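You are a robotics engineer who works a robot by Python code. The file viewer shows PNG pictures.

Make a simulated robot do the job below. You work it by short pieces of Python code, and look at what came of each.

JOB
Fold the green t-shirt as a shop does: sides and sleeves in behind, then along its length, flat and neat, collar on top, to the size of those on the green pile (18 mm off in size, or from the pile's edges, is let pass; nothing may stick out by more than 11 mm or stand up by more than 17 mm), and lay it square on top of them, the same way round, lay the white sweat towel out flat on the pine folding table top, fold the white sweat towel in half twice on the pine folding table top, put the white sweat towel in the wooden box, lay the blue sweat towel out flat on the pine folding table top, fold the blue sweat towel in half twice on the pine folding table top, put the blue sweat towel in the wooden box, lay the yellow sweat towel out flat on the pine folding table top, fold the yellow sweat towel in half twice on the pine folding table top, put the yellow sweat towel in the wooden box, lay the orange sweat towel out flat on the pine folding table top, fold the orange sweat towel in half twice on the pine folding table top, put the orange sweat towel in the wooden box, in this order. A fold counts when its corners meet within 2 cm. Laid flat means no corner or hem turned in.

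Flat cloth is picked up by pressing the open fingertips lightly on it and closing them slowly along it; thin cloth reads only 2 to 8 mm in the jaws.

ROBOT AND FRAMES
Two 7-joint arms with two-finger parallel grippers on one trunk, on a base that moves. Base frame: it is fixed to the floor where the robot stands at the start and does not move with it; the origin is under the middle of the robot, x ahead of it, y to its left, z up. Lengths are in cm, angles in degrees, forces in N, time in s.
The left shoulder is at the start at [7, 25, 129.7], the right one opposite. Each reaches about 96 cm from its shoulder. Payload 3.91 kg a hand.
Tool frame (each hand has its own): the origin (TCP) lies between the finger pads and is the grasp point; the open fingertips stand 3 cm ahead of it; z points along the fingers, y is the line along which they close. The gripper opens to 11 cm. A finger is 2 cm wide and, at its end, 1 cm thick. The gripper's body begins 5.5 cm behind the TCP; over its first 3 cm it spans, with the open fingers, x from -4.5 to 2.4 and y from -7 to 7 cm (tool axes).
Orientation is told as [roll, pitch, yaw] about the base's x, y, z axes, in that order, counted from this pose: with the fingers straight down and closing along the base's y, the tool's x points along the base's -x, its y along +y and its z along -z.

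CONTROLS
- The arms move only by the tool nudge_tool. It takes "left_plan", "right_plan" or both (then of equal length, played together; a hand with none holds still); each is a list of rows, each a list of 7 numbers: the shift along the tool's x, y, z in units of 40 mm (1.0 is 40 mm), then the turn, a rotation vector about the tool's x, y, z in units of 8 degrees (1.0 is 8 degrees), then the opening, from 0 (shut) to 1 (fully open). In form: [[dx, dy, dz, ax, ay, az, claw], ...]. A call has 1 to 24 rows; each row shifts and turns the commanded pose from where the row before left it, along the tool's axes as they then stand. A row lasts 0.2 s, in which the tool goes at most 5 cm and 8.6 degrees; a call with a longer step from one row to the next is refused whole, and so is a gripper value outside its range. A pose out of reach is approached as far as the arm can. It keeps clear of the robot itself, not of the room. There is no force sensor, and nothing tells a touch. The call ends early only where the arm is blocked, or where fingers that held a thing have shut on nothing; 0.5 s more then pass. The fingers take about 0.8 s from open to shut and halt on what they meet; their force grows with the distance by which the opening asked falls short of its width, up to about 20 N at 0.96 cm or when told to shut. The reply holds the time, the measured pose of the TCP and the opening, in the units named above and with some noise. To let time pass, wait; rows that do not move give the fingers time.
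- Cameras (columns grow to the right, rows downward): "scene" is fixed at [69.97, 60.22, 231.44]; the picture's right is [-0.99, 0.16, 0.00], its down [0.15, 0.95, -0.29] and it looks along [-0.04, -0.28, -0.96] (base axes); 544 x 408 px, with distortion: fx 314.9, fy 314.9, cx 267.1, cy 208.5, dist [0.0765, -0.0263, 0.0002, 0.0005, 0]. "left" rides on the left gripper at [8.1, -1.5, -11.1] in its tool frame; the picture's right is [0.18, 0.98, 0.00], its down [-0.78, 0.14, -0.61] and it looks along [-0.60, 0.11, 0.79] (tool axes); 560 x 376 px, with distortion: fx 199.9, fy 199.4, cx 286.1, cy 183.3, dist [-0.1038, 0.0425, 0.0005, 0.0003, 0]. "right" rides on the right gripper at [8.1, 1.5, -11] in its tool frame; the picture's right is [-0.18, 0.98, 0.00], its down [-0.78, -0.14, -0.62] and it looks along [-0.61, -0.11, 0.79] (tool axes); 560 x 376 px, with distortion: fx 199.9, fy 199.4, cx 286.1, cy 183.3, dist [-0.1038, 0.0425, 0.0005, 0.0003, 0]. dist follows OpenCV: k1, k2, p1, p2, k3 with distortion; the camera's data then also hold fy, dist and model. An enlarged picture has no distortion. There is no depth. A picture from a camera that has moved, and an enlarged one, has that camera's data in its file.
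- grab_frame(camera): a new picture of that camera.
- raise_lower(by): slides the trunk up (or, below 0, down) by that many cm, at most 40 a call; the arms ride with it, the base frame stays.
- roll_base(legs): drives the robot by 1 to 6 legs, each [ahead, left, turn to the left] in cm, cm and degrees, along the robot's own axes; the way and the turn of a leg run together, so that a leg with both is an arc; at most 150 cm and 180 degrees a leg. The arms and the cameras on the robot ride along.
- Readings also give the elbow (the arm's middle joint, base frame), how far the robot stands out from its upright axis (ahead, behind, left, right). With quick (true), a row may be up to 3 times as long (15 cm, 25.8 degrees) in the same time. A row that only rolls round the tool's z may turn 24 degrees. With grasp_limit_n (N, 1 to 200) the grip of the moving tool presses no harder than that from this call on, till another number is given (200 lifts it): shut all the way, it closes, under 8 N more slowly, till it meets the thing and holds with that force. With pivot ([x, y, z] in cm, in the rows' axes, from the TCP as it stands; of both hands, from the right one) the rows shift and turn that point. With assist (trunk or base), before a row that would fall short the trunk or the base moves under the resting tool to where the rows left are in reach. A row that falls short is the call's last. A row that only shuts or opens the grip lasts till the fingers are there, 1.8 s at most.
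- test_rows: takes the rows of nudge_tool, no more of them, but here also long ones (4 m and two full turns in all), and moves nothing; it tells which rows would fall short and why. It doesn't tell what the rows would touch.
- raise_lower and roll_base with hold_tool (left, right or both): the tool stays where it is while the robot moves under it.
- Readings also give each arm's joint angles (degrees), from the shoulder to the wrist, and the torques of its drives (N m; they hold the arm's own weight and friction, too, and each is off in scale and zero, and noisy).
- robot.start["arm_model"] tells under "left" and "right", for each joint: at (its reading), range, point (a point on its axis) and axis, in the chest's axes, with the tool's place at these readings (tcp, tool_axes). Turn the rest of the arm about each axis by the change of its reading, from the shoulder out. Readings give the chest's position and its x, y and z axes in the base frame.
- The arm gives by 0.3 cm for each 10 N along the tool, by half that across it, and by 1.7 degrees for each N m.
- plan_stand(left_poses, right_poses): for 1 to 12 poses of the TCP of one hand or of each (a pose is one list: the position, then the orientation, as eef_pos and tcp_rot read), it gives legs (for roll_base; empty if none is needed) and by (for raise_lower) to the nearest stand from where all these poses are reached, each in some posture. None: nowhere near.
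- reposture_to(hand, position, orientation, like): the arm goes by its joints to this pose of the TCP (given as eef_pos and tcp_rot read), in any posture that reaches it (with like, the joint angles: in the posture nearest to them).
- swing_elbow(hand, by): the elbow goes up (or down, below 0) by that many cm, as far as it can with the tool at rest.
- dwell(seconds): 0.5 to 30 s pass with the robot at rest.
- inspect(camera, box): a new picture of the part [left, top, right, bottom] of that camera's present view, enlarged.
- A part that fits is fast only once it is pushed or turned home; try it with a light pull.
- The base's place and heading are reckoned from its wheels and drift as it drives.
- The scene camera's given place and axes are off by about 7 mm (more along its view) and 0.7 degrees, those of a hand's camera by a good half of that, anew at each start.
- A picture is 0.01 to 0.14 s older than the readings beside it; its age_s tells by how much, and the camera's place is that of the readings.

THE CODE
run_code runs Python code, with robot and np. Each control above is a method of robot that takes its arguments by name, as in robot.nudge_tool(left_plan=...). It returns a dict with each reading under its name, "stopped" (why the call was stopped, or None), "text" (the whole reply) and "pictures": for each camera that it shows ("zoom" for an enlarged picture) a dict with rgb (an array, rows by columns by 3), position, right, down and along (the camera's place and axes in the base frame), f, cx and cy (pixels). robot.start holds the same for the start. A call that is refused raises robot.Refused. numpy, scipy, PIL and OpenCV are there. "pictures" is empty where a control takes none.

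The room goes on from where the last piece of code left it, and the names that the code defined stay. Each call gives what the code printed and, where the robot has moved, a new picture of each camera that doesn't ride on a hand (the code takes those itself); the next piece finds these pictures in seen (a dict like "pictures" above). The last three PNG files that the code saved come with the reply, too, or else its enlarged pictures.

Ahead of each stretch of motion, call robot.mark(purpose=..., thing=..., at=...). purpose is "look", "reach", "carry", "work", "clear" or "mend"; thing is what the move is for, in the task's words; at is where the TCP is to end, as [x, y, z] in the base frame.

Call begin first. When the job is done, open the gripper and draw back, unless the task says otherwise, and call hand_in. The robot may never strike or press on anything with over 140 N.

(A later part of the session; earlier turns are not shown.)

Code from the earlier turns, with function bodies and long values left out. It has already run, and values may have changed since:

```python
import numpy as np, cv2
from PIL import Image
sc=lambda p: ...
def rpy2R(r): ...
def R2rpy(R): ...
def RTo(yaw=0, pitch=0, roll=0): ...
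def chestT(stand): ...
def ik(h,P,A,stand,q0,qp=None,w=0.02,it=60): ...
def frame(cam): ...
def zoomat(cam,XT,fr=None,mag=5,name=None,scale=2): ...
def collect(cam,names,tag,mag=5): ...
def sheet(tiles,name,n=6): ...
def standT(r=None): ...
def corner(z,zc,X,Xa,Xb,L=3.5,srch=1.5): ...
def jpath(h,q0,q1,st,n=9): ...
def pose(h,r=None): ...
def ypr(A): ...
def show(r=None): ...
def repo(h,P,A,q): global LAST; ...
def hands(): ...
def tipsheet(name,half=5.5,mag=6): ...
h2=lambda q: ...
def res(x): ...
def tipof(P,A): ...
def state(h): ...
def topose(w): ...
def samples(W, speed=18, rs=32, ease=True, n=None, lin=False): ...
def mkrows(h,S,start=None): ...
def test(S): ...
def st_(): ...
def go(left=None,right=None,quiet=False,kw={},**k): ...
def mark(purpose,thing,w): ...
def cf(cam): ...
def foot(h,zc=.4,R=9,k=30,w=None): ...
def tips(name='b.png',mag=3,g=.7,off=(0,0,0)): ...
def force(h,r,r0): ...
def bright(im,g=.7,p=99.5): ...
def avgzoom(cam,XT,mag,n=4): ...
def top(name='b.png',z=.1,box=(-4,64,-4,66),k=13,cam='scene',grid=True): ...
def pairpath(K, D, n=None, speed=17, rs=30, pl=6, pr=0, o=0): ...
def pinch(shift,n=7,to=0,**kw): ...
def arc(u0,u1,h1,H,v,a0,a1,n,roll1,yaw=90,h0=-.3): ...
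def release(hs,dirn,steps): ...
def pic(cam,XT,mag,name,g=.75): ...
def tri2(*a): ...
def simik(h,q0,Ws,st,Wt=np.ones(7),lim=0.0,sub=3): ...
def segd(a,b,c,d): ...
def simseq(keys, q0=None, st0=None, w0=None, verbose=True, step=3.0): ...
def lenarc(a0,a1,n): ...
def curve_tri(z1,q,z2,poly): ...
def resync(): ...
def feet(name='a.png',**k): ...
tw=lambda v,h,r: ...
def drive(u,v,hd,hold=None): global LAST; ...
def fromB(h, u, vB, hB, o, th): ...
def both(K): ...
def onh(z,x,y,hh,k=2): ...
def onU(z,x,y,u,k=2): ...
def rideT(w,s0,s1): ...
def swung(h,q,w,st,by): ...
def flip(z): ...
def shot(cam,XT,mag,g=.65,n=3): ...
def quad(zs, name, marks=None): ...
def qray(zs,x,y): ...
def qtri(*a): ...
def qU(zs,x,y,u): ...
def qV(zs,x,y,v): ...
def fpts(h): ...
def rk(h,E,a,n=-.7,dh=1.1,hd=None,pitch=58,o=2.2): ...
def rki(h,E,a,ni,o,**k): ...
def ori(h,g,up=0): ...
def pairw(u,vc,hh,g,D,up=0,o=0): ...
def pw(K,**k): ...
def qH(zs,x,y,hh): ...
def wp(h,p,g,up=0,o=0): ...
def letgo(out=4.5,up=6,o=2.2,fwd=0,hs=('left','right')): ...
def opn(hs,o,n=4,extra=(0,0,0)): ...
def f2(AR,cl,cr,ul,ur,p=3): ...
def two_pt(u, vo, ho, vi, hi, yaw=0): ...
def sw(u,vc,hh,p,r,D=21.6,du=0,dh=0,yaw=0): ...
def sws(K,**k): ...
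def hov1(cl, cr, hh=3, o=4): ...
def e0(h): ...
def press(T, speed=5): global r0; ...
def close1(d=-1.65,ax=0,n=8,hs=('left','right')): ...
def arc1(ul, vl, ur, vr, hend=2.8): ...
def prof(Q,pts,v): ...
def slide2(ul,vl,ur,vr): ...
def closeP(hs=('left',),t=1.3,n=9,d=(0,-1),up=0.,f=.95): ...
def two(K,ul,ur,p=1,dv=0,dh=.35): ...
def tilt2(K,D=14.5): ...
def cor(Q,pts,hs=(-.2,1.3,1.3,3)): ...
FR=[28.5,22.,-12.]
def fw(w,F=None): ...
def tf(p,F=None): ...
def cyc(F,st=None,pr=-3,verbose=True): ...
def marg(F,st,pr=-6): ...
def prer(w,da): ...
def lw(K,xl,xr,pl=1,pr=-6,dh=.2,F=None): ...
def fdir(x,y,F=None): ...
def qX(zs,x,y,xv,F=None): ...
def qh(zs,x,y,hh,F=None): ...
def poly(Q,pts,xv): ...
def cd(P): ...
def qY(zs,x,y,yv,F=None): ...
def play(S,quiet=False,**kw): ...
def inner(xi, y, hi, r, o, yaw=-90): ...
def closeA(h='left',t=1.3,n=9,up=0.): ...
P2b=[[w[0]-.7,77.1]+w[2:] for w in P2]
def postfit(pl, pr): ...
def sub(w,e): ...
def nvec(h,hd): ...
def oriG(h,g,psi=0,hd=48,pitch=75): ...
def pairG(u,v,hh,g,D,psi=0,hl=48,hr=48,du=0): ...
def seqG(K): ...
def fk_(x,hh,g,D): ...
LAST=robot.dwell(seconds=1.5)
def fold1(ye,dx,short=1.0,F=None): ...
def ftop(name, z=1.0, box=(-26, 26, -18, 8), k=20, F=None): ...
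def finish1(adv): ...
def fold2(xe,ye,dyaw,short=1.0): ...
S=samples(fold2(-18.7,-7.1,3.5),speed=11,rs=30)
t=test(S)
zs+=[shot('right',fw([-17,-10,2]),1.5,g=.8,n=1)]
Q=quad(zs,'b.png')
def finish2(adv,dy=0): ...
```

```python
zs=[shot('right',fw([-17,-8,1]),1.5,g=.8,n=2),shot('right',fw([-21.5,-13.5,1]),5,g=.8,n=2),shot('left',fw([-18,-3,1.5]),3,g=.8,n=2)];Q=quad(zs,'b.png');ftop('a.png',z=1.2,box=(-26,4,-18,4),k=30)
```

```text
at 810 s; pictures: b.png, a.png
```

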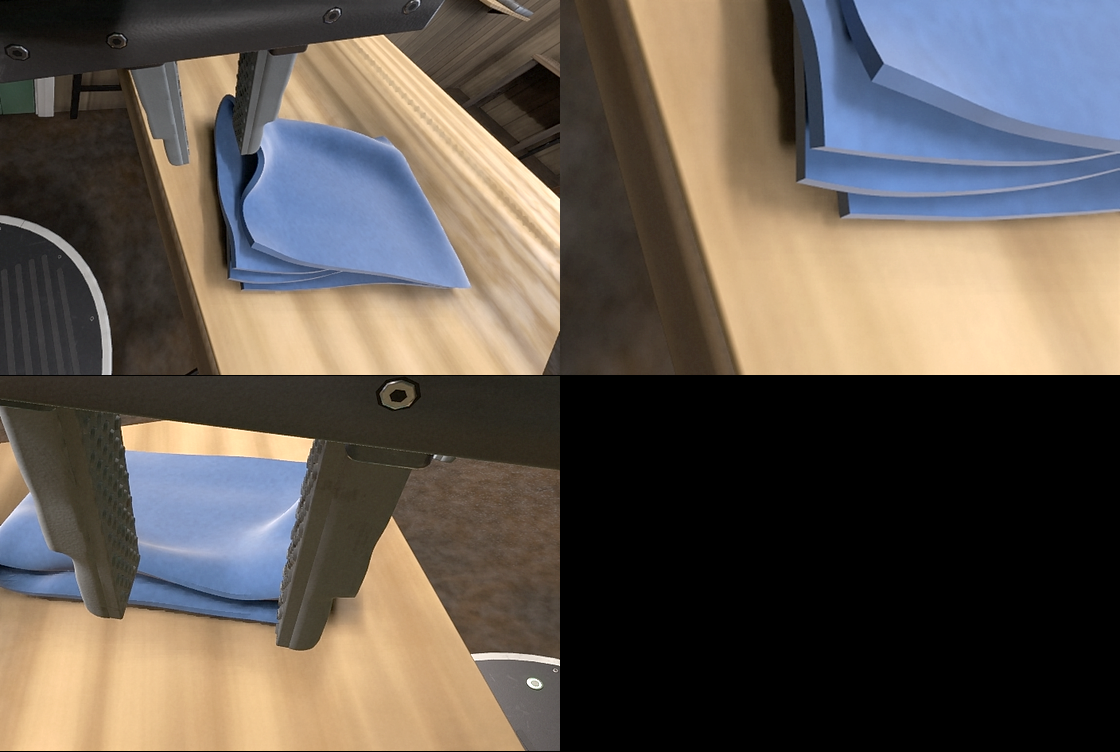

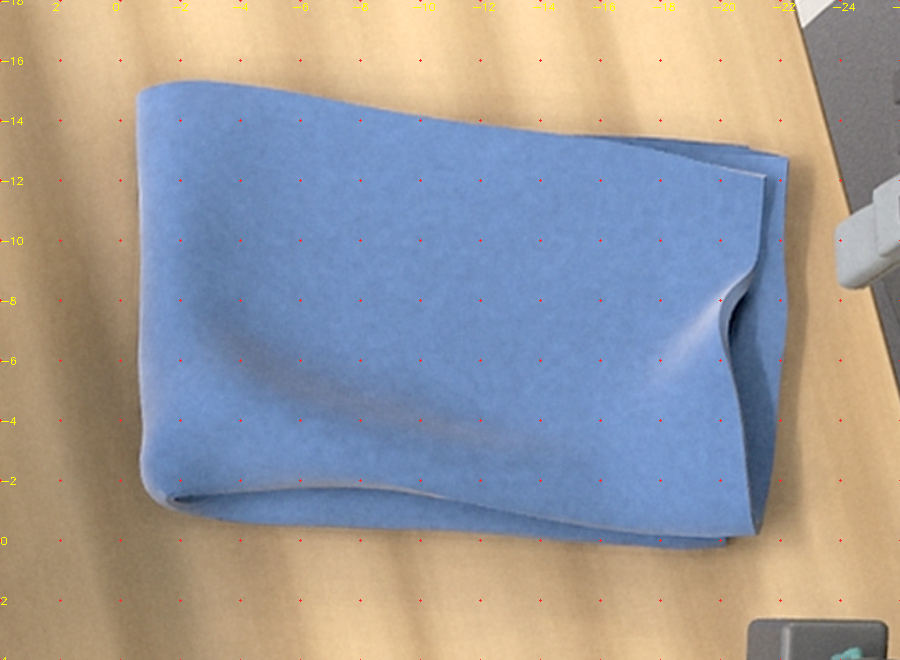

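```python
Q3=quad([Q[1],shot('scene',fw([-21.5,-12.5,1]),20,g=.7,n=5)],'b.png')
cd([qh(Q,842,214,-.2),qh(Q,799,180,.5),qh(Q,815,148,1.3),qh(Q,874,78,2.6)])
print([qh(Q,874,78,h) for h in(2,2.5,3,3.5)])
```

```text
[[-20.77, -13.91, -0.2], [-21.93, -13.39, 0.5], [-21.91, -13.05, 1.3], [-21.15, -12.23, 2.6]]
max horizontal 1.72
[array([-20.78, -12.08,   2.  ]), array([-21.09, -12.2 ,   2.5 ]), array([-21.4 , -12.33,   3.  ]), array([-21.7 , -12.45,   3.5 ])]
at 810 s; pictures: b.png
```

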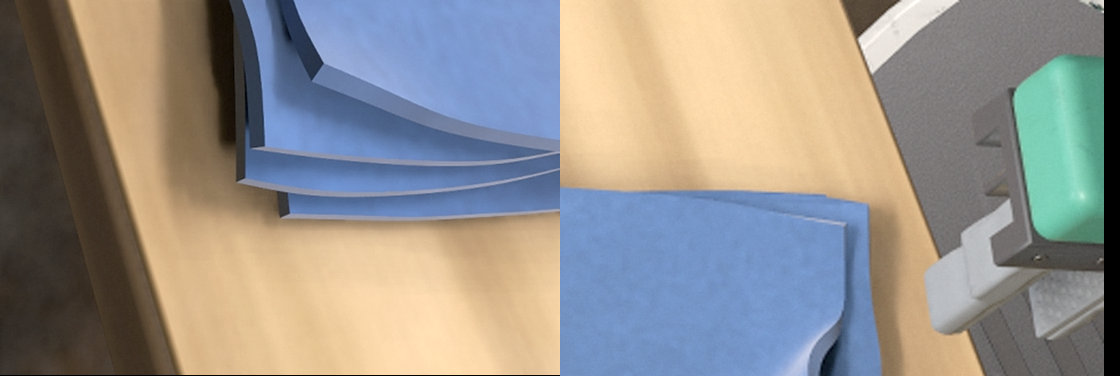

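```python
R=[fw([-22,-9.5,8.5,92,2,-15,3]),[9,9,11.5,76,8,-8,3],[15,3,12.5,76,15,-5,3.2],[22,-2,15,77,30,-1,3.4],[29,-4,18,76,47,0,3.8]]
L=[fw([-18,9.5,11,-90,14,10,4]),fw([-18.2,7,10.5,-90,12,10,4.2]),fw([-18.8,2,9,-90,7,10,4.6]),fw([-19.5,-4,6.8,-90,2,11,5]),inner(-17,-6.9,5.8,11,5.2)]
S=samples({'left':L,'right':R},speed=11,rs=25);t=test(S);print(t[:500])
if 'every row' in t:
    mark('reach','blue sweat towel',inner(-22.6,-6.9,1,21,0));play(S)
    S2=samples({'left':[inner(-17,-6.9,.98,11,5.2),inner(-22.6,-6.9,.98,11,5.2),inner(-22.6,-6.9,.98,22,5.2)]},speed=5);print(test(S2)[:500])
    Image.fromarray(foot('left',zc=.5,R=9)).save('a.png');Q=quad([shot('left',fw([-20,-7,1]),1.9,g=.8,n=2)],'b.png')
```

```text
left 21 rows, max step 1.8 1.5
right 21 rows, max step 2.4 4.7
every row is in reach
t 814.9 chest z 129.56
  left tip [ 6.17 19.94  5.24] err [ 0.12 -0.01 -0.01] [-105.3    0.3   11.1] open 5.15 q [  75   14 -119  128   46  -77   14] el [ 16  54 118] tq [14.4 -0.9  8.   5.8 -0.3  0.1 -0. ]
  right tip [28.93 -4.05 17.94] err [-0.05 -0.05 -0.06] [75.7 46.9  0.4] open 3.85 q [ 72  75 -95 114 114 -35 -52] el [  0 -44 126] tq [13.4  4.9  9.8  1.6  0.3  0.4  0.1]
left 15 rows, max step 1.4 4.9
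every row is in reach
at 815 s; pictures: scene, a.png, b.png
```

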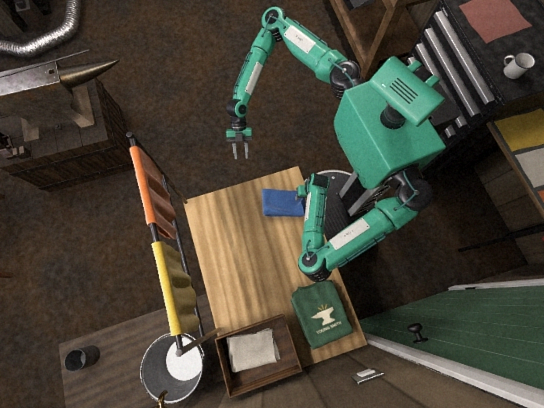

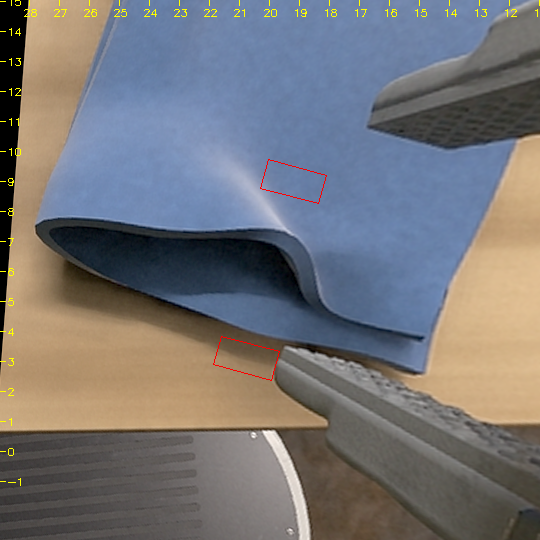

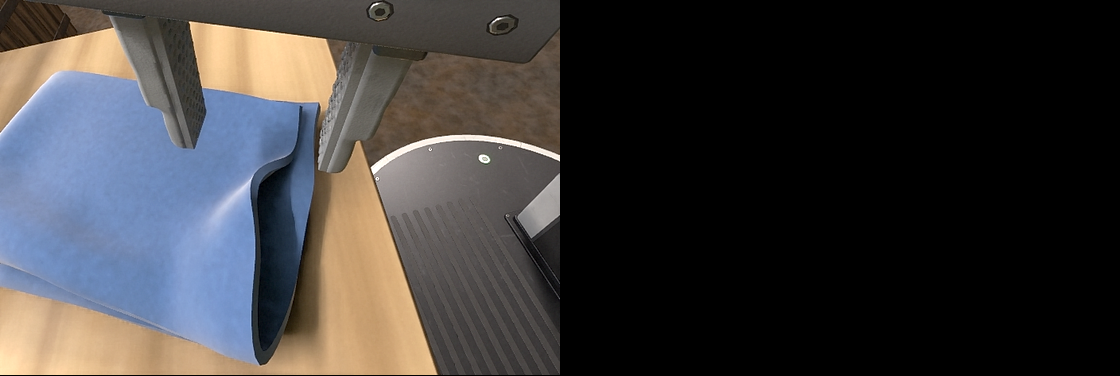

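```python
r0=LAST
go(left=[inner(-17.2,-5.3,4.2,11,5.2),inner(-17.2,-5.9,2.4,11,5.2),inner(-17.2,-7.0,1.45,11,5.2),inner(-17.2,-7.1,.98,11,5.2)],speed=4,quiet=True);f=force('left',LAST,r0)
go(left=[inner(-22.7,-7.1,.98,11,5.2)],speed=5,quiet=True);print(f,force('left',LAST,r0))
zs=[shot('left',fw([-24,-7,1]),1.9,g=.8,n=2),shot('right',fw([-25,-10,1]),6,g=.8,n=3)]
Q=quad(zs,'b.png');Image.fromarray(foot('left',zc=.3,R=8,k=32)).save('a.png')
```

```text
0.15161245390621012 1.5510261475323457
at 820 s; pictures: scene, b.png, a.png
```

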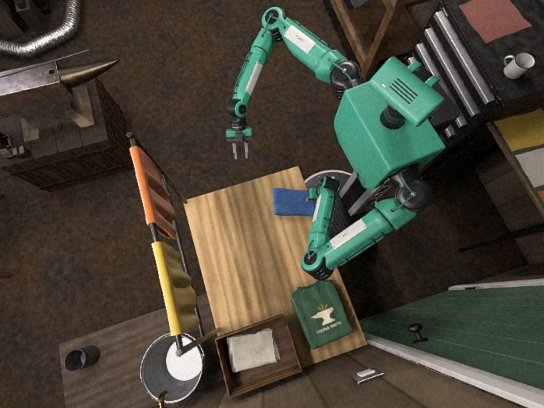

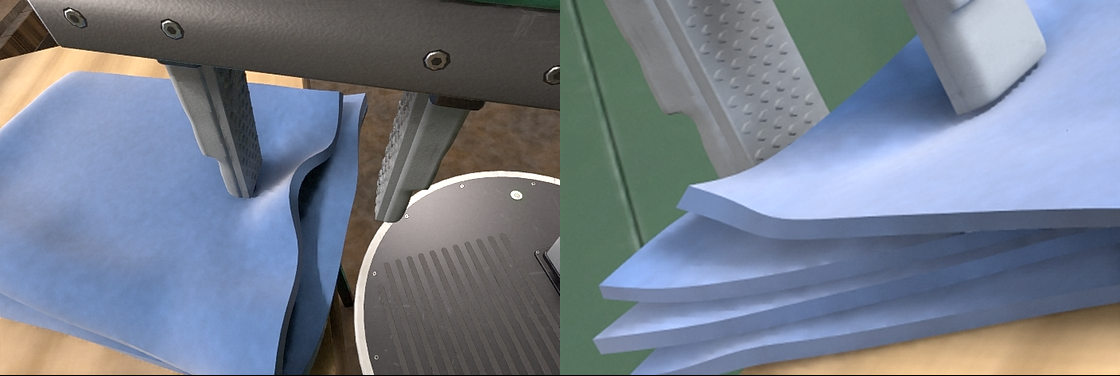

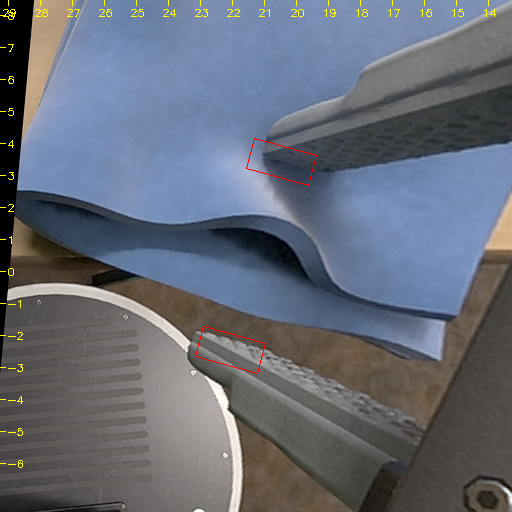

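```python
print(state())
import inspect as _ins
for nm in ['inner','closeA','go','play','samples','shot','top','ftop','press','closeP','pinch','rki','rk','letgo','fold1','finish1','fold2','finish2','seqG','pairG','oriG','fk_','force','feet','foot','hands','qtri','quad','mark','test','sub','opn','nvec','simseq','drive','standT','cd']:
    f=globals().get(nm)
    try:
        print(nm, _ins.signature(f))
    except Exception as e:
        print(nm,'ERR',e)
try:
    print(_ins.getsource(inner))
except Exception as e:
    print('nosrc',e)
```

```text
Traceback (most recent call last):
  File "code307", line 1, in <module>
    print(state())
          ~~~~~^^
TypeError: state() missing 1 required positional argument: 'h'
at 820 s; pictures: none, as the robot has not moved
```

```python
print(state('left'),state('right'))
import inspect as _ins
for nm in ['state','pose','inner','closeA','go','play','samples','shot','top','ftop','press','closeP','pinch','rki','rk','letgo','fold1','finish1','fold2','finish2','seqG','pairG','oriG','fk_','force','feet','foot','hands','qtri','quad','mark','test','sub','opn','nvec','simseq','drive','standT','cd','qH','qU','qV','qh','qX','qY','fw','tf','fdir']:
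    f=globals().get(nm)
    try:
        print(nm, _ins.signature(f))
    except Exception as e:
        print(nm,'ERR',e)
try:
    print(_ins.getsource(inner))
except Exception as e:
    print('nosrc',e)
print(e0, r0)
```

```text
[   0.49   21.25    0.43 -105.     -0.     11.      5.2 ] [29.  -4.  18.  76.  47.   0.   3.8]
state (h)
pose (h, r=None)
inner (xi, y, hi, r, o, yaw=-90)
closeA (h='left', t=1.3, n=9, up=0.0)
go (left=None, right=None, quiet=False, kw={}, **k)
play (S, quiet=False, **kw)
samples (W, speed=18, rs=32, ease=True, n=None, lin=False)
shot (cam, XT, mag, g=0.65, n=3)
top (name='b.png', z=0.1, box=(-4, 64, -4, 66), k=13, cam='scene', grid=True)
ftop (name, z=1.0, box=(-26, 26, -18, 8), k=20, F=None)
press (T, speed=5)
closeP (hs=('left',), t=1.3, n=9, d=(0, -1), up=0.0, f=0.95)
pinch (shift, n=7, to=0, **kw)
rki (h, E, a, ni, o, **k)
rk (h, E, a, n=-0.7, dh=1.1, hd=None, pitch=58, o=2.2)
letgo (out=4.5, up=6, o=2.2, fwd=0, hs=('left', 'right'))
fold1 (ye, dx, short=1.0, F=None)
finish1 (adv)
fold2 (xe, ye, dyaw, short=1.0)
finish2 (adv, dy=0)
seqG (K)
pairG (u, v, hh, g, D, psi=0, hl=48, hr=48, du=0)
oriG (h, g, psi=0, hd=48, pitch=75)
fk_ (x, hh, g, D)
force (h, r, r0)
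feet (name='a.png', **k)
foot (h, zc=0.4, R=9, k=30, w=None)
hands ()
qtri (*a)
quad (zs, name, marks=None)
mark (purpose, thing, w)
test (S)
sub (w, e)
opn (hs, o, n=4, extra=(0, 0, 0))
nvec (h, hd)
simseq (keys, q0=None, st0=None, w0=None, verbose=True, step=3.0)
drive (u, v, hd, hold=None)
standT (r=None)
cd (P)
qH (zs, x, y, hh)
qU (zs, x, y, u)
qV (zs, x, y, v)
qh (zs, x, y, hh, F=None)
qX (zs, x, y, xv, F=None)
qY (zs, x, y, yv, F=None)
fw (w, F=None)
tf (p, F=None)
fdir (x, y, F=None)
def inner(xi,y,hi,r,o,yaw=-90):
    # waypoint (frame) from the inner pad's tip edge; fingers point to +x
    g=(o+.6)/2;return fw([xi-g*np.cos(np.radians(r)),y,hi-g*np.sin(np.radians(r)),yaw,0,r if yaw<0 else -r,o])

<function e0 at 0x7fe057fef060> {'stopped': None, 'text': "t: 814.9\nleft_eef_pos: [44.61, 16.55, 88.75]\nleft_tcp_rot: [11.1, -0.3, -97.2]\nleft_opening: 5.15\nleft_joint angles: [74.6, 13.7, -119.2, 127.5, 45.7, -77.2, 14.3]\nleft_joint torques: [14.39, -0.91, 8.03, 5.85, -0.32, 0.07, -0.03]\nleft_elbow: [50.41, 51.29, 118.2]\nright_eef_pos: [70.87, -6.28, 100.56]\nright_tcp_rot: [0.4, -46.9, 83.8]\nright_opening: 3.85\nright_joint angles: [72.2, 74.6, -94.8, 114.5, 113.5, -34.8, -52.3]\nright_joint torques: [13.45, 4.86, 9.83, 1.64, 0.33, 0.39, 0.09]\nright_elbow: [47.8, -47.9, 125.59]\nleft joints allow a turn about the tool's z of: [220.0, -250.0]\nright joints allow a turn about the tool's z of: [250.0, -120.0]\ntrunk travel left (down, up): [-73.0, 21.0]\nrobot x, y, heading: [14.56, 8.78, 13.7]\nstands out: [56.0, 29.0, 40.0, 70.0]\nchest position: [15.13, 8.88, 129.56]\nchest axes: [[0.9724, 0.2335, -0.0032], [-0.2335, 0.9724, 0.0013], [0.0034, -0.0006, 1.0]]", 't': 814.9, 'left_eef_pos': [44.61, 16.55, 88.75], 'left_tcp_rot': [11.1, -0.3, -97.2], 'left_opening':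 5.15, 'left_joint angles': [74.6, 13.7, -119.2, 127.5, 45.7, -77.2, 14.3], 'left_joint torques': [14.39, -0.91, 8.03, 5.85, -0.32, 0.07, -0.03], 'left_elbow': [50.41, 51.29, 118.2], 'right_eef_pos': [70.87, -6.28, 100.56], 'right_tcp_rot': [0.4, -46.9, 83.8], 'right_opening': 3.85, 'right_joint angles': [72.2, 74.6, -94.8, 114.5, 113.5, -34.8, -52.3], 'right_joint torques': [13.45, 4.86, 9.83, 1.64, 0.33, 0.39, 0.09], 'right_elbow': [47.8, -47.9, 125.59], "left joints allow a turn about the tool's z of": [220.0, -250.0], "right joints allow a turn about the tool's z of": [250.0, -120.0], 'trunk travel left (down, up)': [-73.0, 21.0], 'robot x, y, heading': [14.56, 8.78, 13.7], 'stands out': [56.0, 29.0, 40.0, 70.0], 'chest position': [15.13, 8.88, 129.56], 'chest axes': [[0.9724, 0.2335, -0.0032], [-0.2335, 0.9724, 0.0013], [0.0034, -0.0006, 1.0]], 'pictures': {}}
at 820 s; pictures: none, as the robot has not moved
```

```python
zs=[shot('left',[-0.5,21.3,0.5],2.0),shot('scene',[8,22,1],6)]
quad(zs,'a.png')
```

```text
at 820 s; pictures: a.png
```

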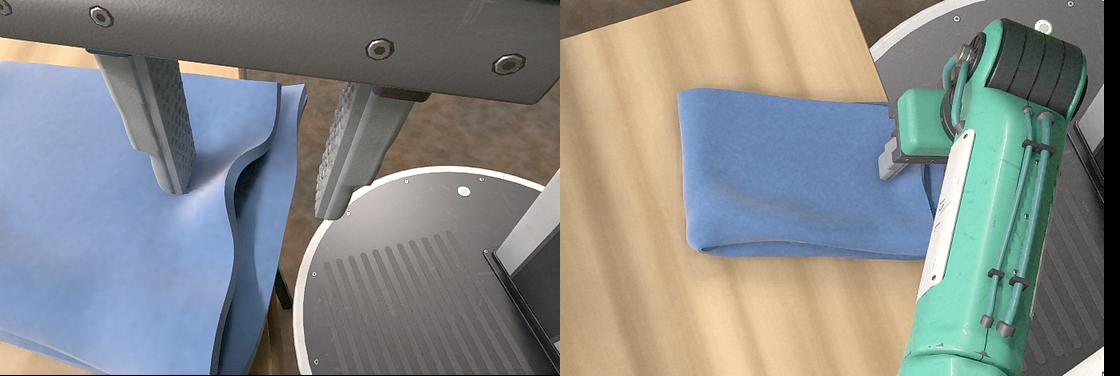

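```python
w=inner(-22.7,-7.1,.98,22,5.2)
mark('reach','blue sweat towel',w)
go(left=[w],speed=4,rs=10)
print(round(float(force('left',LAST,r0)),1))
zs=[shot('left',[-0.5,21.3,0.5],2.0),shot('right',[0,21,0.5],4)]
quad(zs,'a.png')
```

```text
t 821.6 chest z 129.46
  left tip [ 0.73 21.22 -0.13] err [ 0.08  0.02 -0.03] [-105.4    0.1   22.3] open 5.17 q [  64   12 -131  130   19  -86   26] el [ 14  52 111] tq [12.4 -1.6  5.9  8.  -0.4 -0.1  0.1]
  right tip [28.94 -4.08 17.97] err [-0.06 -0.08 -0.03] [75.7 46.9  0.3] open 3.85 q [ 72  75 -95 114 114 -35 -52] el [  0 -44 125] tq [13.1  4.4 10.3  1.9  0.4  0.5  0.1]
1.9
at 822 s; pictures: scene, a.png
```

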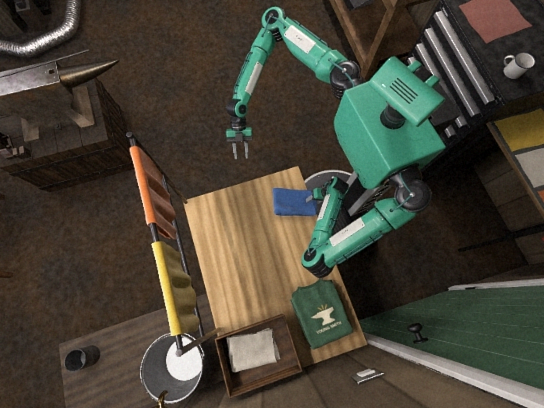

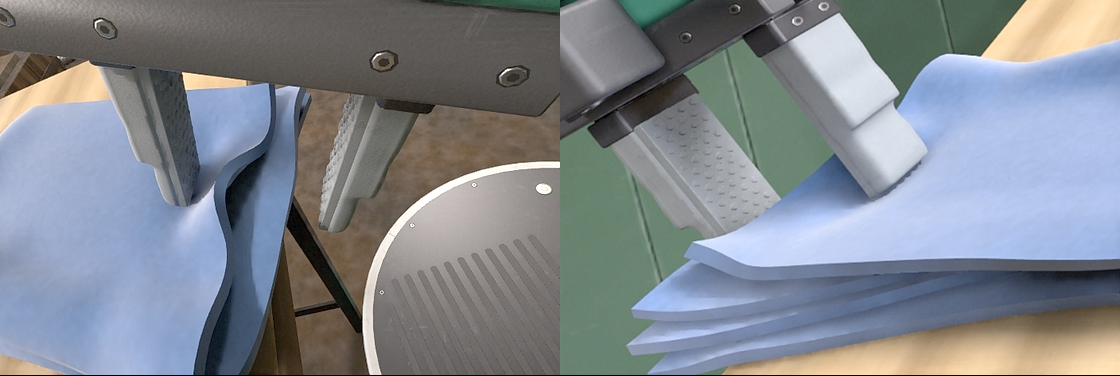

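```python
closeA(up=.05)
zs=[shot('left',[1.5,21.3,1],2.0),shot('right',[2,21,1.5],4),shot('scene',[8,22,1],6)]
quad(zs,'a.png');print(state('left'))
```

```text
1.45 2.2
[   2.39   20.75    0.67 -105.     -0.     22.      0.  ]
at 824 s; pictures: scene, a.png
```

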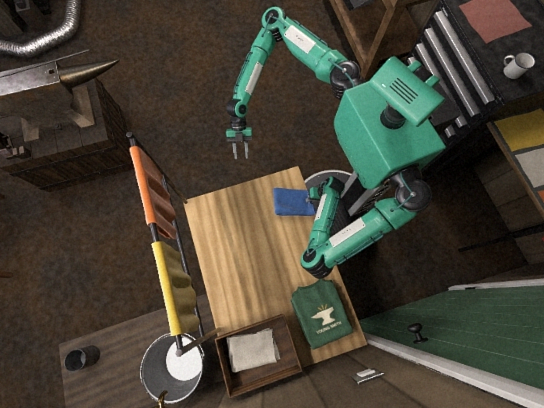

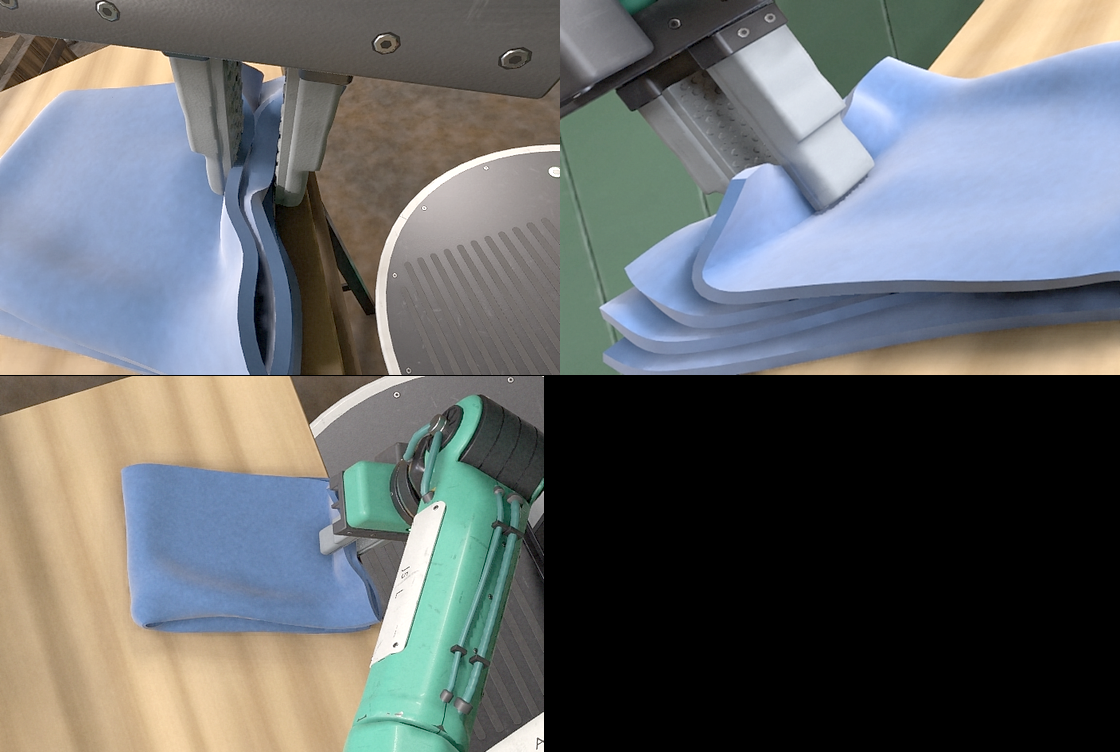

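```python
w=state('left')
zs=[shot('left',[2.0,21.0,1.5],4.0),shot('left',[1.0,24.0,1.5],3.0),shot('right',[1.5,19,1.5],6),shot('left',[0.0,18.0,1.5],3.0)]
quad(zs,'a.png');print(LAST['left_opening'])
```

```text
1.45
at 824 s; pictures: a.png
```

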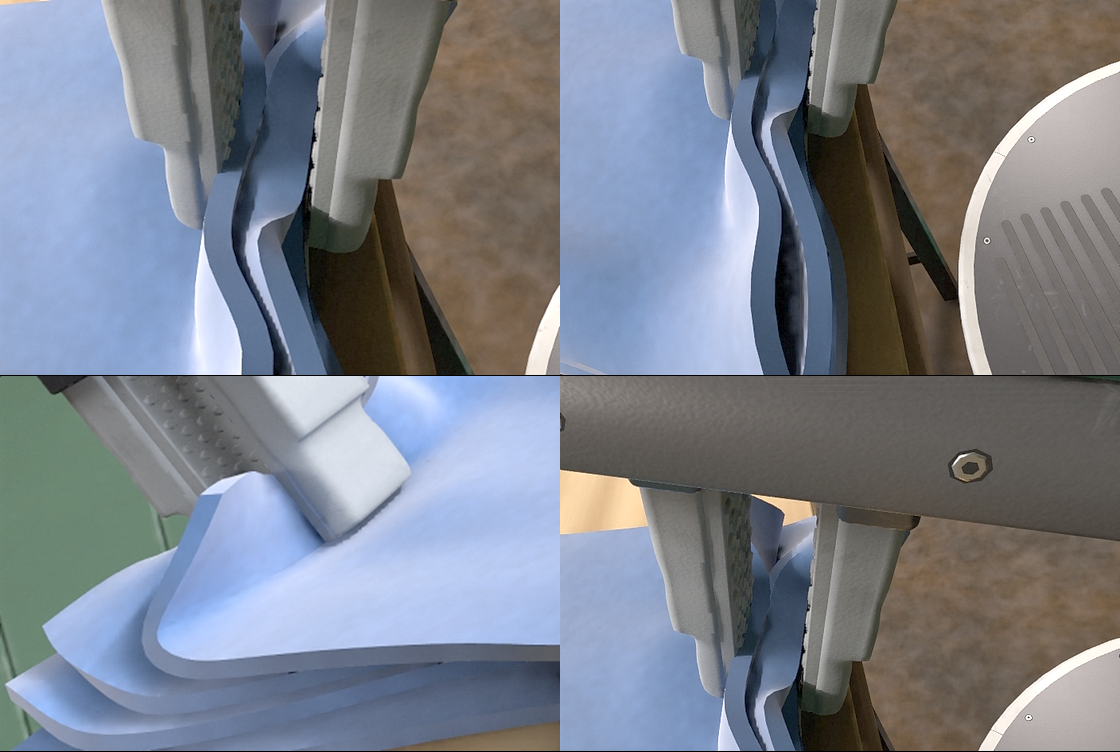

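```python
w=state('left')
mark('carry','blue sweat towel',[41.1,77.1,5])
go(left=[[w[0]+1.2,w[1]-.3,4.5,-105,0,20,0]],speed=6,rs=10)
zs=[shot('left',[3.0,21.0,4.5],3.0),shot('right',[3,19,3],4),shot('right',[8,19,2],2),shot('scene',[8,22,2],6)]
quad(zs,'a.png');print(LAST['left_opening'])
```

```text
t 825.8 chest z 129.59
  left tip [ 3.72 20.48  4.47] err [ 0.11  0.04 -0.04] [-105.4   -0.    20.4] open 1.45 q [  70   12 -125  132   29  -85   23] el [ 15  53 115] tq [13.9 -0.6  7.6  7.1 -0.4  0.  -0. ]
  right tip [28.93 -4.08 17.97] err [-0.07 -0.07 -0.03] [75.7 46.9  0.3] open 3.85 q [ 72  75 -95 114 114 -35 -52] el [  0 -44 126] tq [12.9  4.4  9.8  2.3  0.4  0.5  0. ]
1.45
at 826 s; pictures: scene, a.png
```

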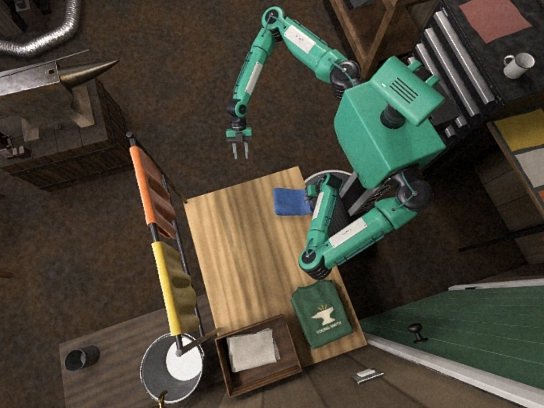

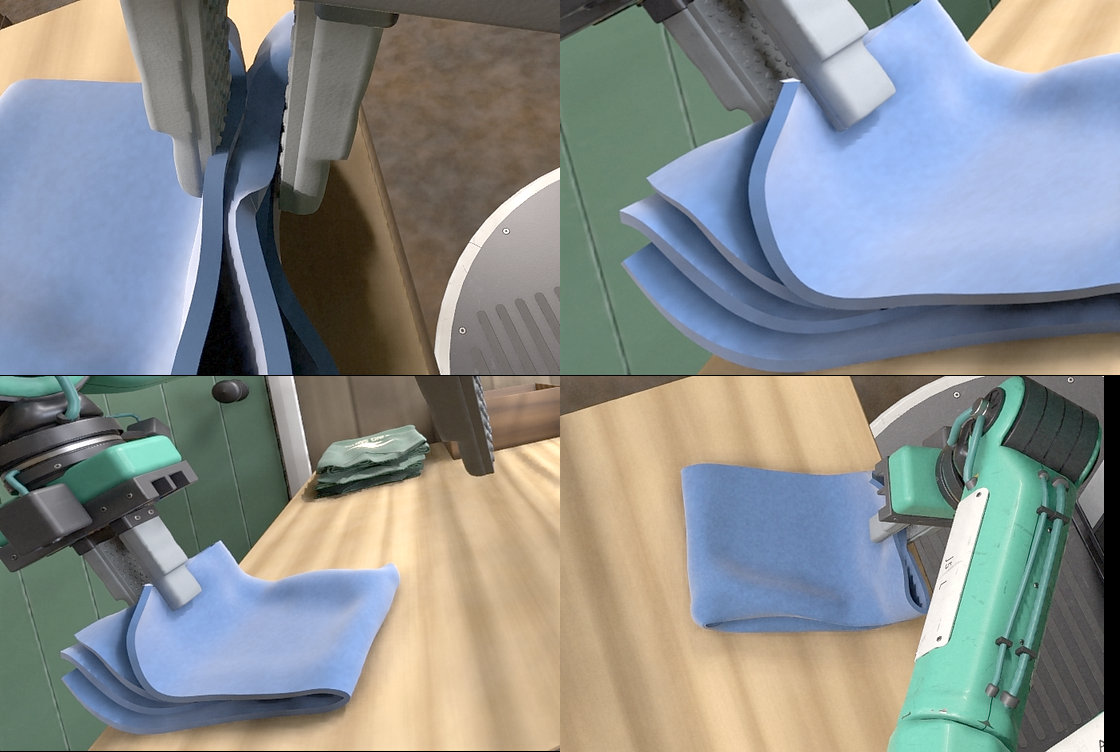

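```python
W=[[8.5,19.2,12,-104,0,15,0],[15.5,18.3,19,-100,0,10,0],[22,22,23,-95,0,8,0]]
S=samples({'left':W},speed=14,rs=20);print(test(S))
play(S)
zs=[shot('right',[22,22,13],1.6),shot('right',[22,22,20],3),shot('left',[22,22,20],1.5),shot('scene',[22,22,15],6)]
quad(zs,'a.png');print(LAST['left_opening'])
```

```text
left 13 rows, max step 2.8 1.8
every row is in reach
t 828.8 chest z 129.43
  left tip [22.01 21.95 23.04] err [-0.02 -0.04  0.04] [-95.3  -0.    8.5] open 1.43 q [ 92  22 -98 117  79 -82  -5] el [ 16  59 130] tq [18.5  0.7 10.8  0.3 -0.3  0.   0. ]
  right tip [28.93 -4.08 17.98] err [-0.07 -0.07 -0.02] [75.7 46.9  0.3] open 3.85 q [ 72  75 -95 115 113 -35 -52] el [  0 -44 125] tq [12.7  4.7  9.9  2.2  0.4  0.5  0.1]
1.43
at 831 s; pictures: scene, a.png
```

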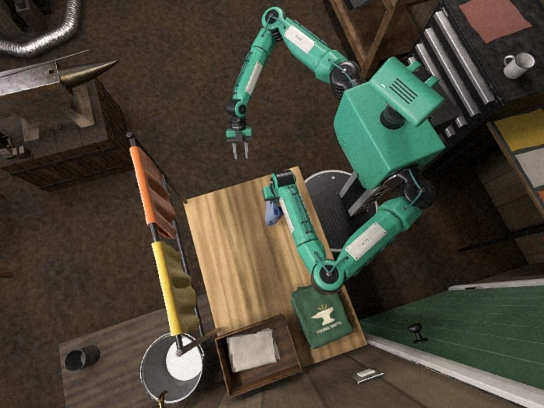

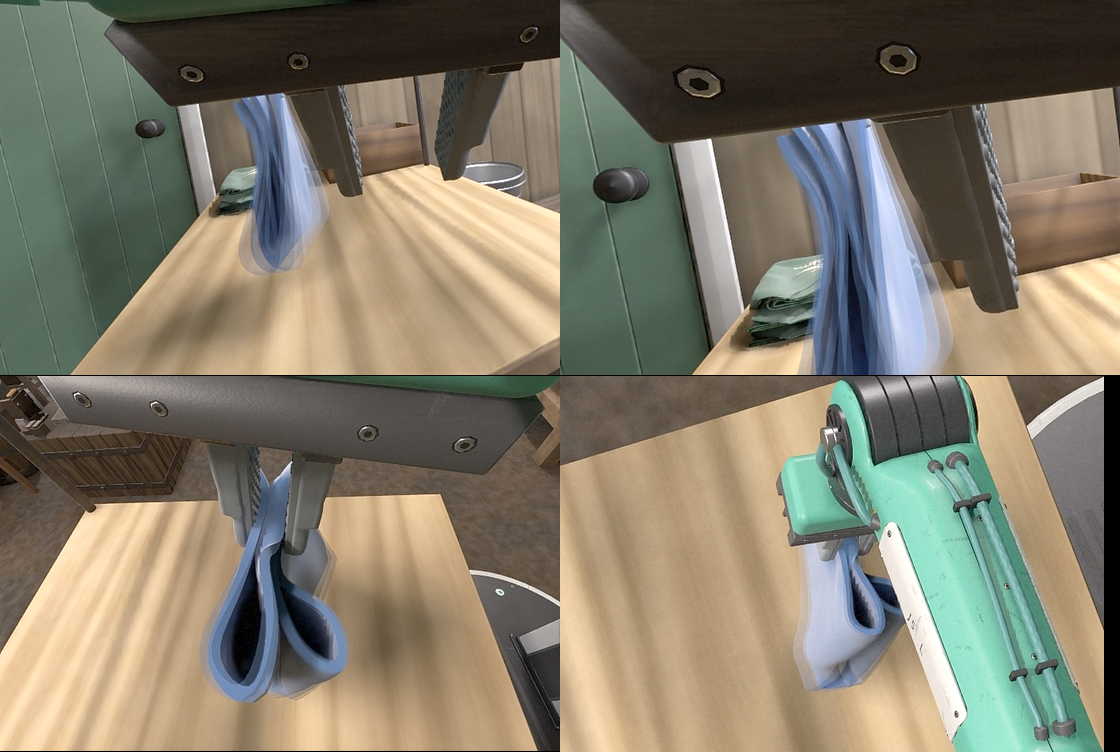

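```python
zs=[shot('right',[22,19,8],3,n=1),shot('scene',[48,77,2],6),shot('left',[22,25,12],1.5,n=1),shot('scene',[22,22,12],7,n=1)]
quad(zs,'a.png')
```

```text
at 833 s; pictures: a.png
```

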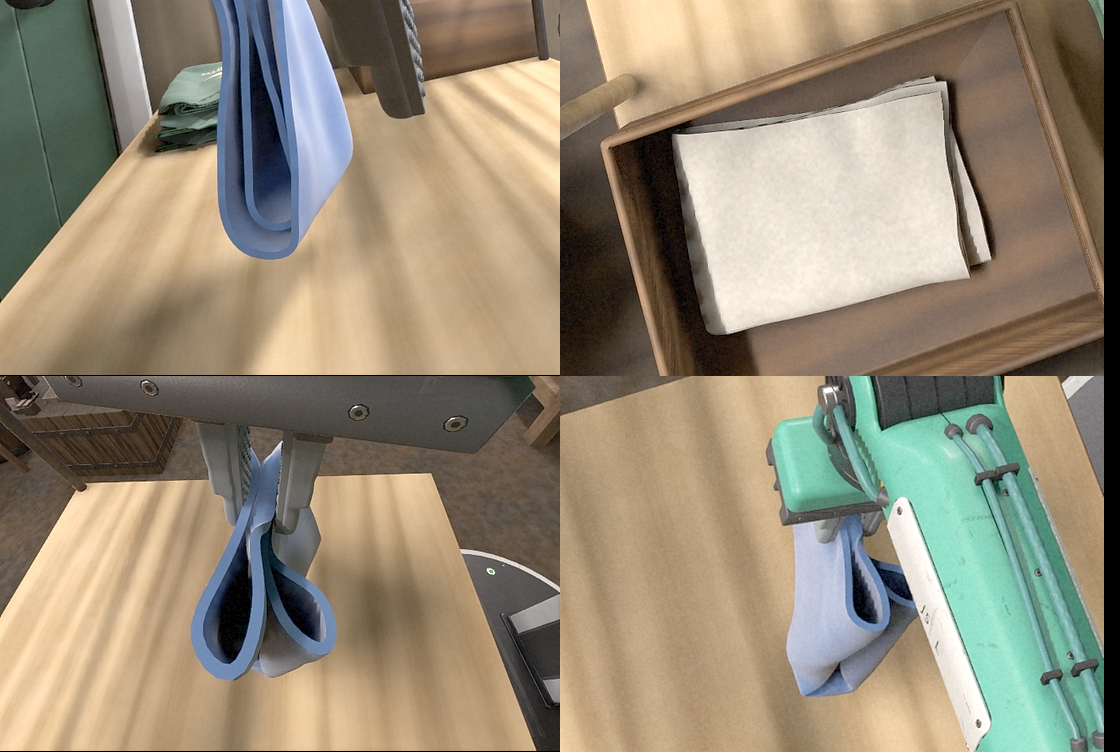

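```python
for v in (14.5,15.5,16.5): print(qV(zs[0],270,259,v))
for p in ((112,134),(160,334),(409,278),(388,85),(431,260)): print(qH(zs[1],*p,2.2))
print(qV(zs[3],810-560,696-376,28.5),qV(zs[3],870-560,628-376,28.0))
print(qtri((zs[2],(222,680-376)),(zs[3],(874-560,628-376))))
```

```text
Traceback (most recent call last):
  File "code318", line 1, in <module>
    for v in (14.5,15.5,16.5): print(qV(zs[0],270,259,v))
                                     ~~^^^^^^^^^^^^^^^^^
  File "code109", line 9, in qV
    o,d=qray(zs,x,y);o=toT(o);d=d@RT;return (o+d*(v-o[1])/d[1]-[0,0,ZT]).round(2)
        ~~~~^^^^^^^^
  File "code108", line 16, in qray
    def qray(zs,x,y): return ray(zs[(y//376)*2+x//560],x%560,y%376,1)
                                 ~~^^^^^^^^^^^^^^^^^^^
KeyError: 0
at 833 s; pictures: none, as the robot has not moved
```

```python
for v in (14.5,15.5,16.5): print(qV(zs,270,259,v))
for p in ((672,134),(720,334),(969,278),(948,85),(991,260)): print(qH(zs,*p,2.2))
print(qV(zs,810,696,28.5),qV(zs,870,628,28.0))
print(qtri((zs,(222,680)),(zs,(874,628))))
```

```text
[20.58 14.5   5.19]
[20.48 15.5   4.7 ]
[20.38 16.5   4.2 ]
[57.68 68.33  2.2 ]
[58.03 82.09  2.2 ]
[40.09 84.05  2.2 ]
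[37.5 71.3  2.2]
[38.22 83.41  2.2 ]
[25.86 28.5  11.96] [22.   28.   22.51]
(array([22.11, 29.61, 27.18]), array([0.43, 0.43]))
at 833 s; pictures: none, as the robot has not moved
```

```python
W=[[35,41,31.3,-92,0,12,0],[46,63,33.5,-90,0,17,0],[50.3,77.0,33,-90,0,21,0]]
S=samples({'left':W},speed=17,rs=20);print(test(S))
play(S)
LAST=robot.dwell(seconds=1.0)
zs=[shot('left',[50,77,15],1.2,n=1),shot('scene',[50,77,15],6,n=1),shot('right',[50,77,20],6,n=1)]
quad(zs,'a.png');print(LAST['left_opening'])
```

```text
left 22 rows, max step 3.3 0.9
every row is in reach
t 838.3 chest z 129.5
  left tip [50.51 76.95 33.01] err [ 0.21 -0.04  0.01] [-90.2   0.1  20.9] open 1.43 q [ 94  47 -90  49  92 -73 -94] el [  5  73 132] tq [22.  -0.7  9.3  0.5 -0.3  0.6  0.1]
  right tip [28.92 -3.96 17.96] err [-0.07  0.04 -0.04] [75.7 46.9  0.3] open 3.85 q [ 73  75 -96 115 114 -34 -52] el [  0 -44 126] tq [12.5  4.1 10.   2.   0.4  0.5  0.1]
1.43
at 839 s; pictures: scene, a.png
```

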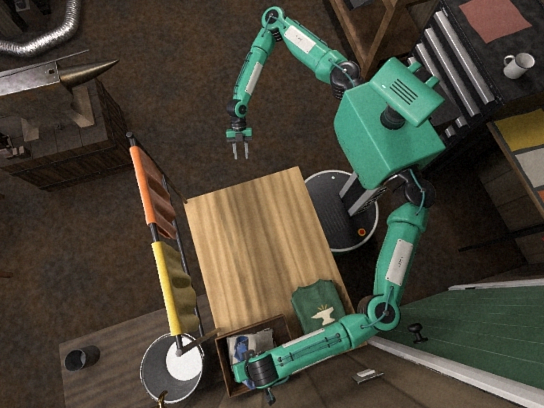

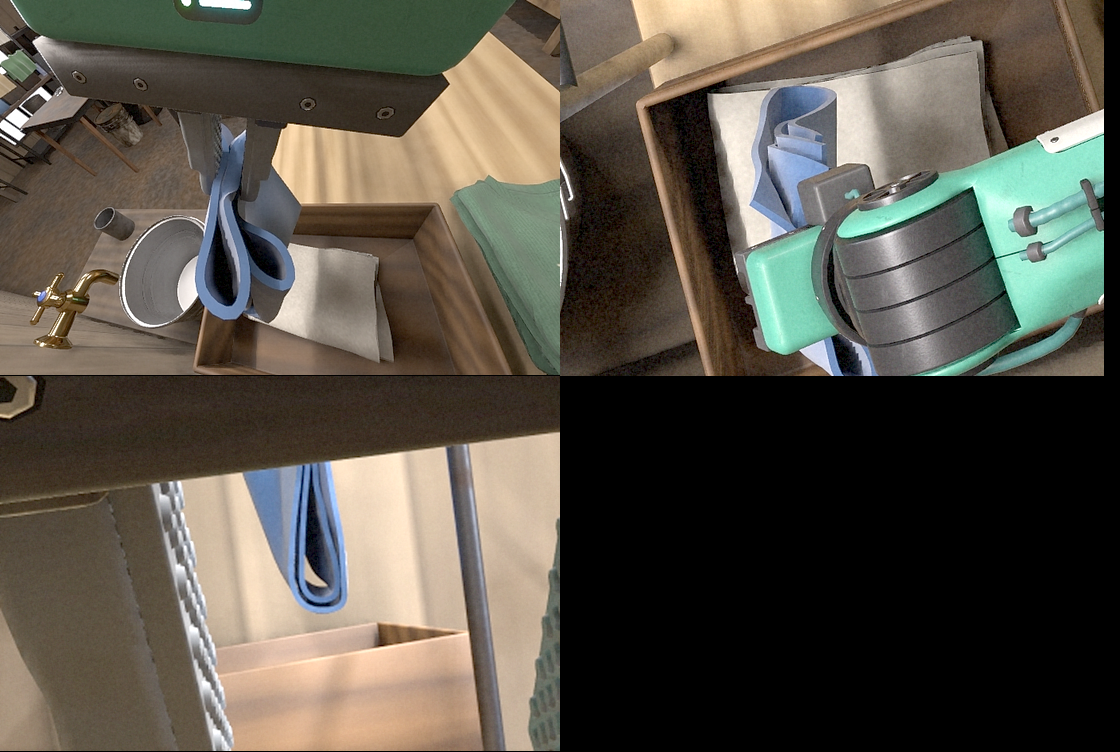

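```python
print('bottom',qH(zs,812,88,14.7),'rim inner',qH(zs,800,62,12.2),qH(zs,657,106,12.2))
print(qV(zs,322,612,70),qV(zs,322,612,71))
print('left cam bottom',qH(zs,275,324,14.7),qH(zs,245,315,14.7),'rim',qH(zs,200,366,12.2),qH(zs,436,208,12.2))
```

```text
bottom [49.2  69.42 14.7 ] rim inner [49.74 67.76 12.2 ] [59.75 67.47 12.2 ]
[50.92 70.   15.67] [51.23 71.   15.6 ]
left cam bottom [50.53 83.68 14.7 ] [54.08 83.42 14.7 ] rim [59.74 89.13 12.2 ] [31.35 68.25 12.2 ]
at 839 s; pictures: none, as the robot has not moved
```

```python
W=[[w[0]-.6,77.5,w[2]+2.0,*w[3:]] for w in P2b]
S=samples({'left':W},speed=9,rs=15);print(test(S))
r0=LAST
play(S)
zs=[shot('left',[44,78,4],1.3,n=1),shot('scene',[48,77,4],6,n=1),shot('left',[40.5,78,4.6],3,n=1)]
quad(zs,'a.png');print(LAST['left_opening'])
```

```text
left 22 rows, max step 1.9 1.8
every row is in reach
t 844.1 chest z 129.55
  left tip [40.71 77.37  4.55] err [ 0.2  -0.11 -0.05] [-90.3   0.3  14.1] open 1.43 q [ 70  53 -92  57  90 -54 -91] el [  1  75 121] tq [18.3  6.3  9.7  0.7 -0.1  0.3  0. ]
  right tip [28.93 -3.97 17.95] err [-0.06  0.04 -0.05] [75.7 46.9  0.3] open 3.85 q [ 73  75 -96 114 114 -34 -53] el [  0 -44 126] tq [12.7  4.4  9.6  1.9  0.4  0.5  0.1]
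1.43
at 844 s; pictures: scene, a.png
```

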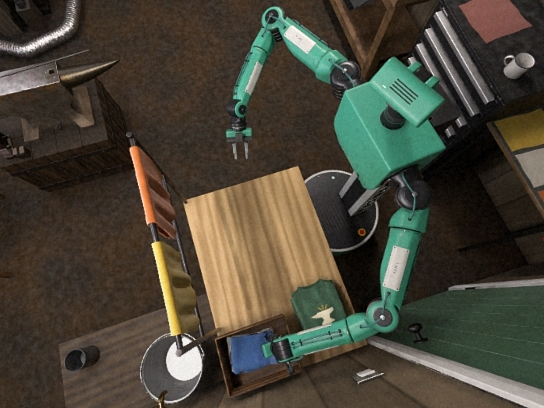

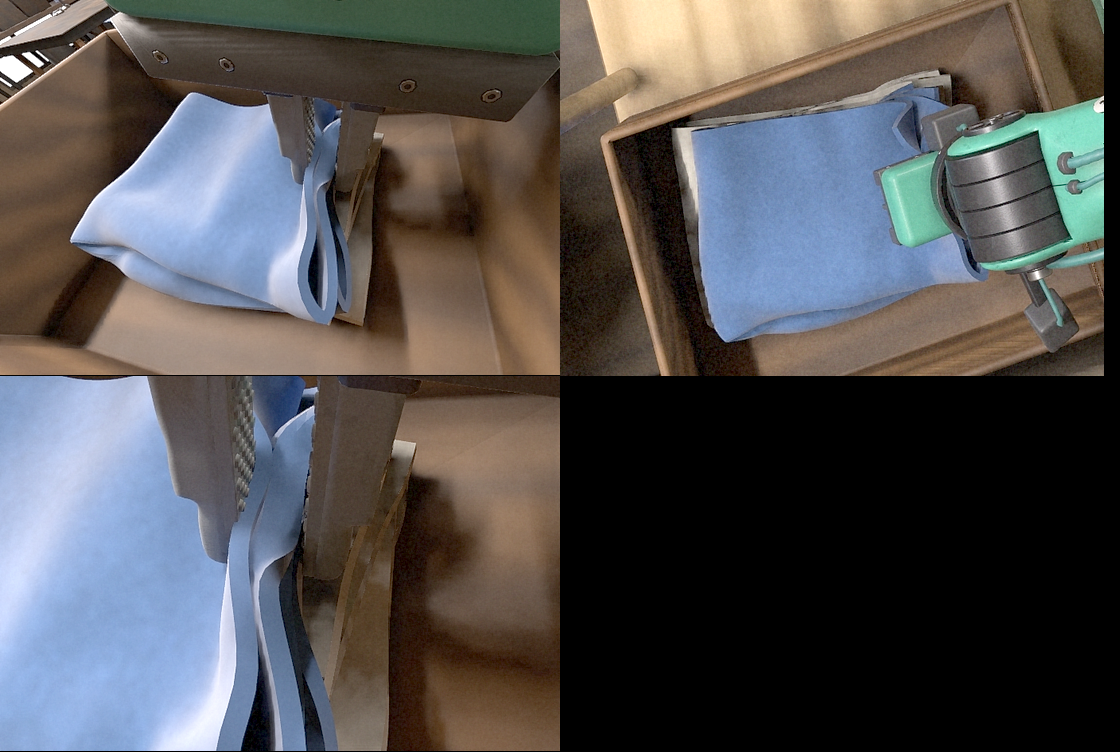

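```python
REL=[[41.1,77.1,2.55,-90,0,14,2.5],[40.9,77.1,2.8,-90,0,11,6.5],[40.6,77.1,3.1,-90,0,9,10],[40.4,77.1,6,-90,0,8,10],[39.5,76.5,12,-90,3,6,9]]
W=[[w[0]-.6,w[1]+.4,w[2]+2.0,*w[3:]] for w in REL]
mark('clear','blue sweat towel',W[-1])
w=state('left')
def rows_between(w0,W,ns):
    out=[];a=np.array(w0,float)
    for b,n in zip(W,ns):
        b=np.array(b,float);b[3]+=360*np.round((a[3]-b[3])/360)
        out+= [a+(b-a)*s for s in np.arange(1,n+1)/n];a=b
    return np.array(out)
w[6]=1.4
S={'left':rows_between(w,W,[2,4,3,2,3])};print(test(S))
play(S)
zs=[shot('left',[42,78,4],1.5,n=1),shot('scene',[48,77,4],6,n=1),shot('left',[39,78,4],2.5,n=1)]
quad(zs,'a.png')
```

```text
left 14 rows, max step 2.0 1.2
every row is in reach
t 848.1 chest z 129.51
  left tip [39.07 76.83 13.96] err [ 0.16 -0.07 -0.04] [-90.3   3.    6.1] open 8.98 q [ 79  56 -92  61  93 -71 -90] el [  0  76 125] tq [18.3  3.   9.8  0.1 -0.   0.2  0. ]
  right tip [28.92 -3.95 17.95] err [-0.07  0.05 -0.05] [75.7 46.9  0.3] open 3.85 q [ 73  75 -96 114 114 -34 -53] el [  0 -44 126] tq [13.2  4.2 10.   1.8  0.4  0.5  0. ]
at 848 s; pictures: scene, a.png
```

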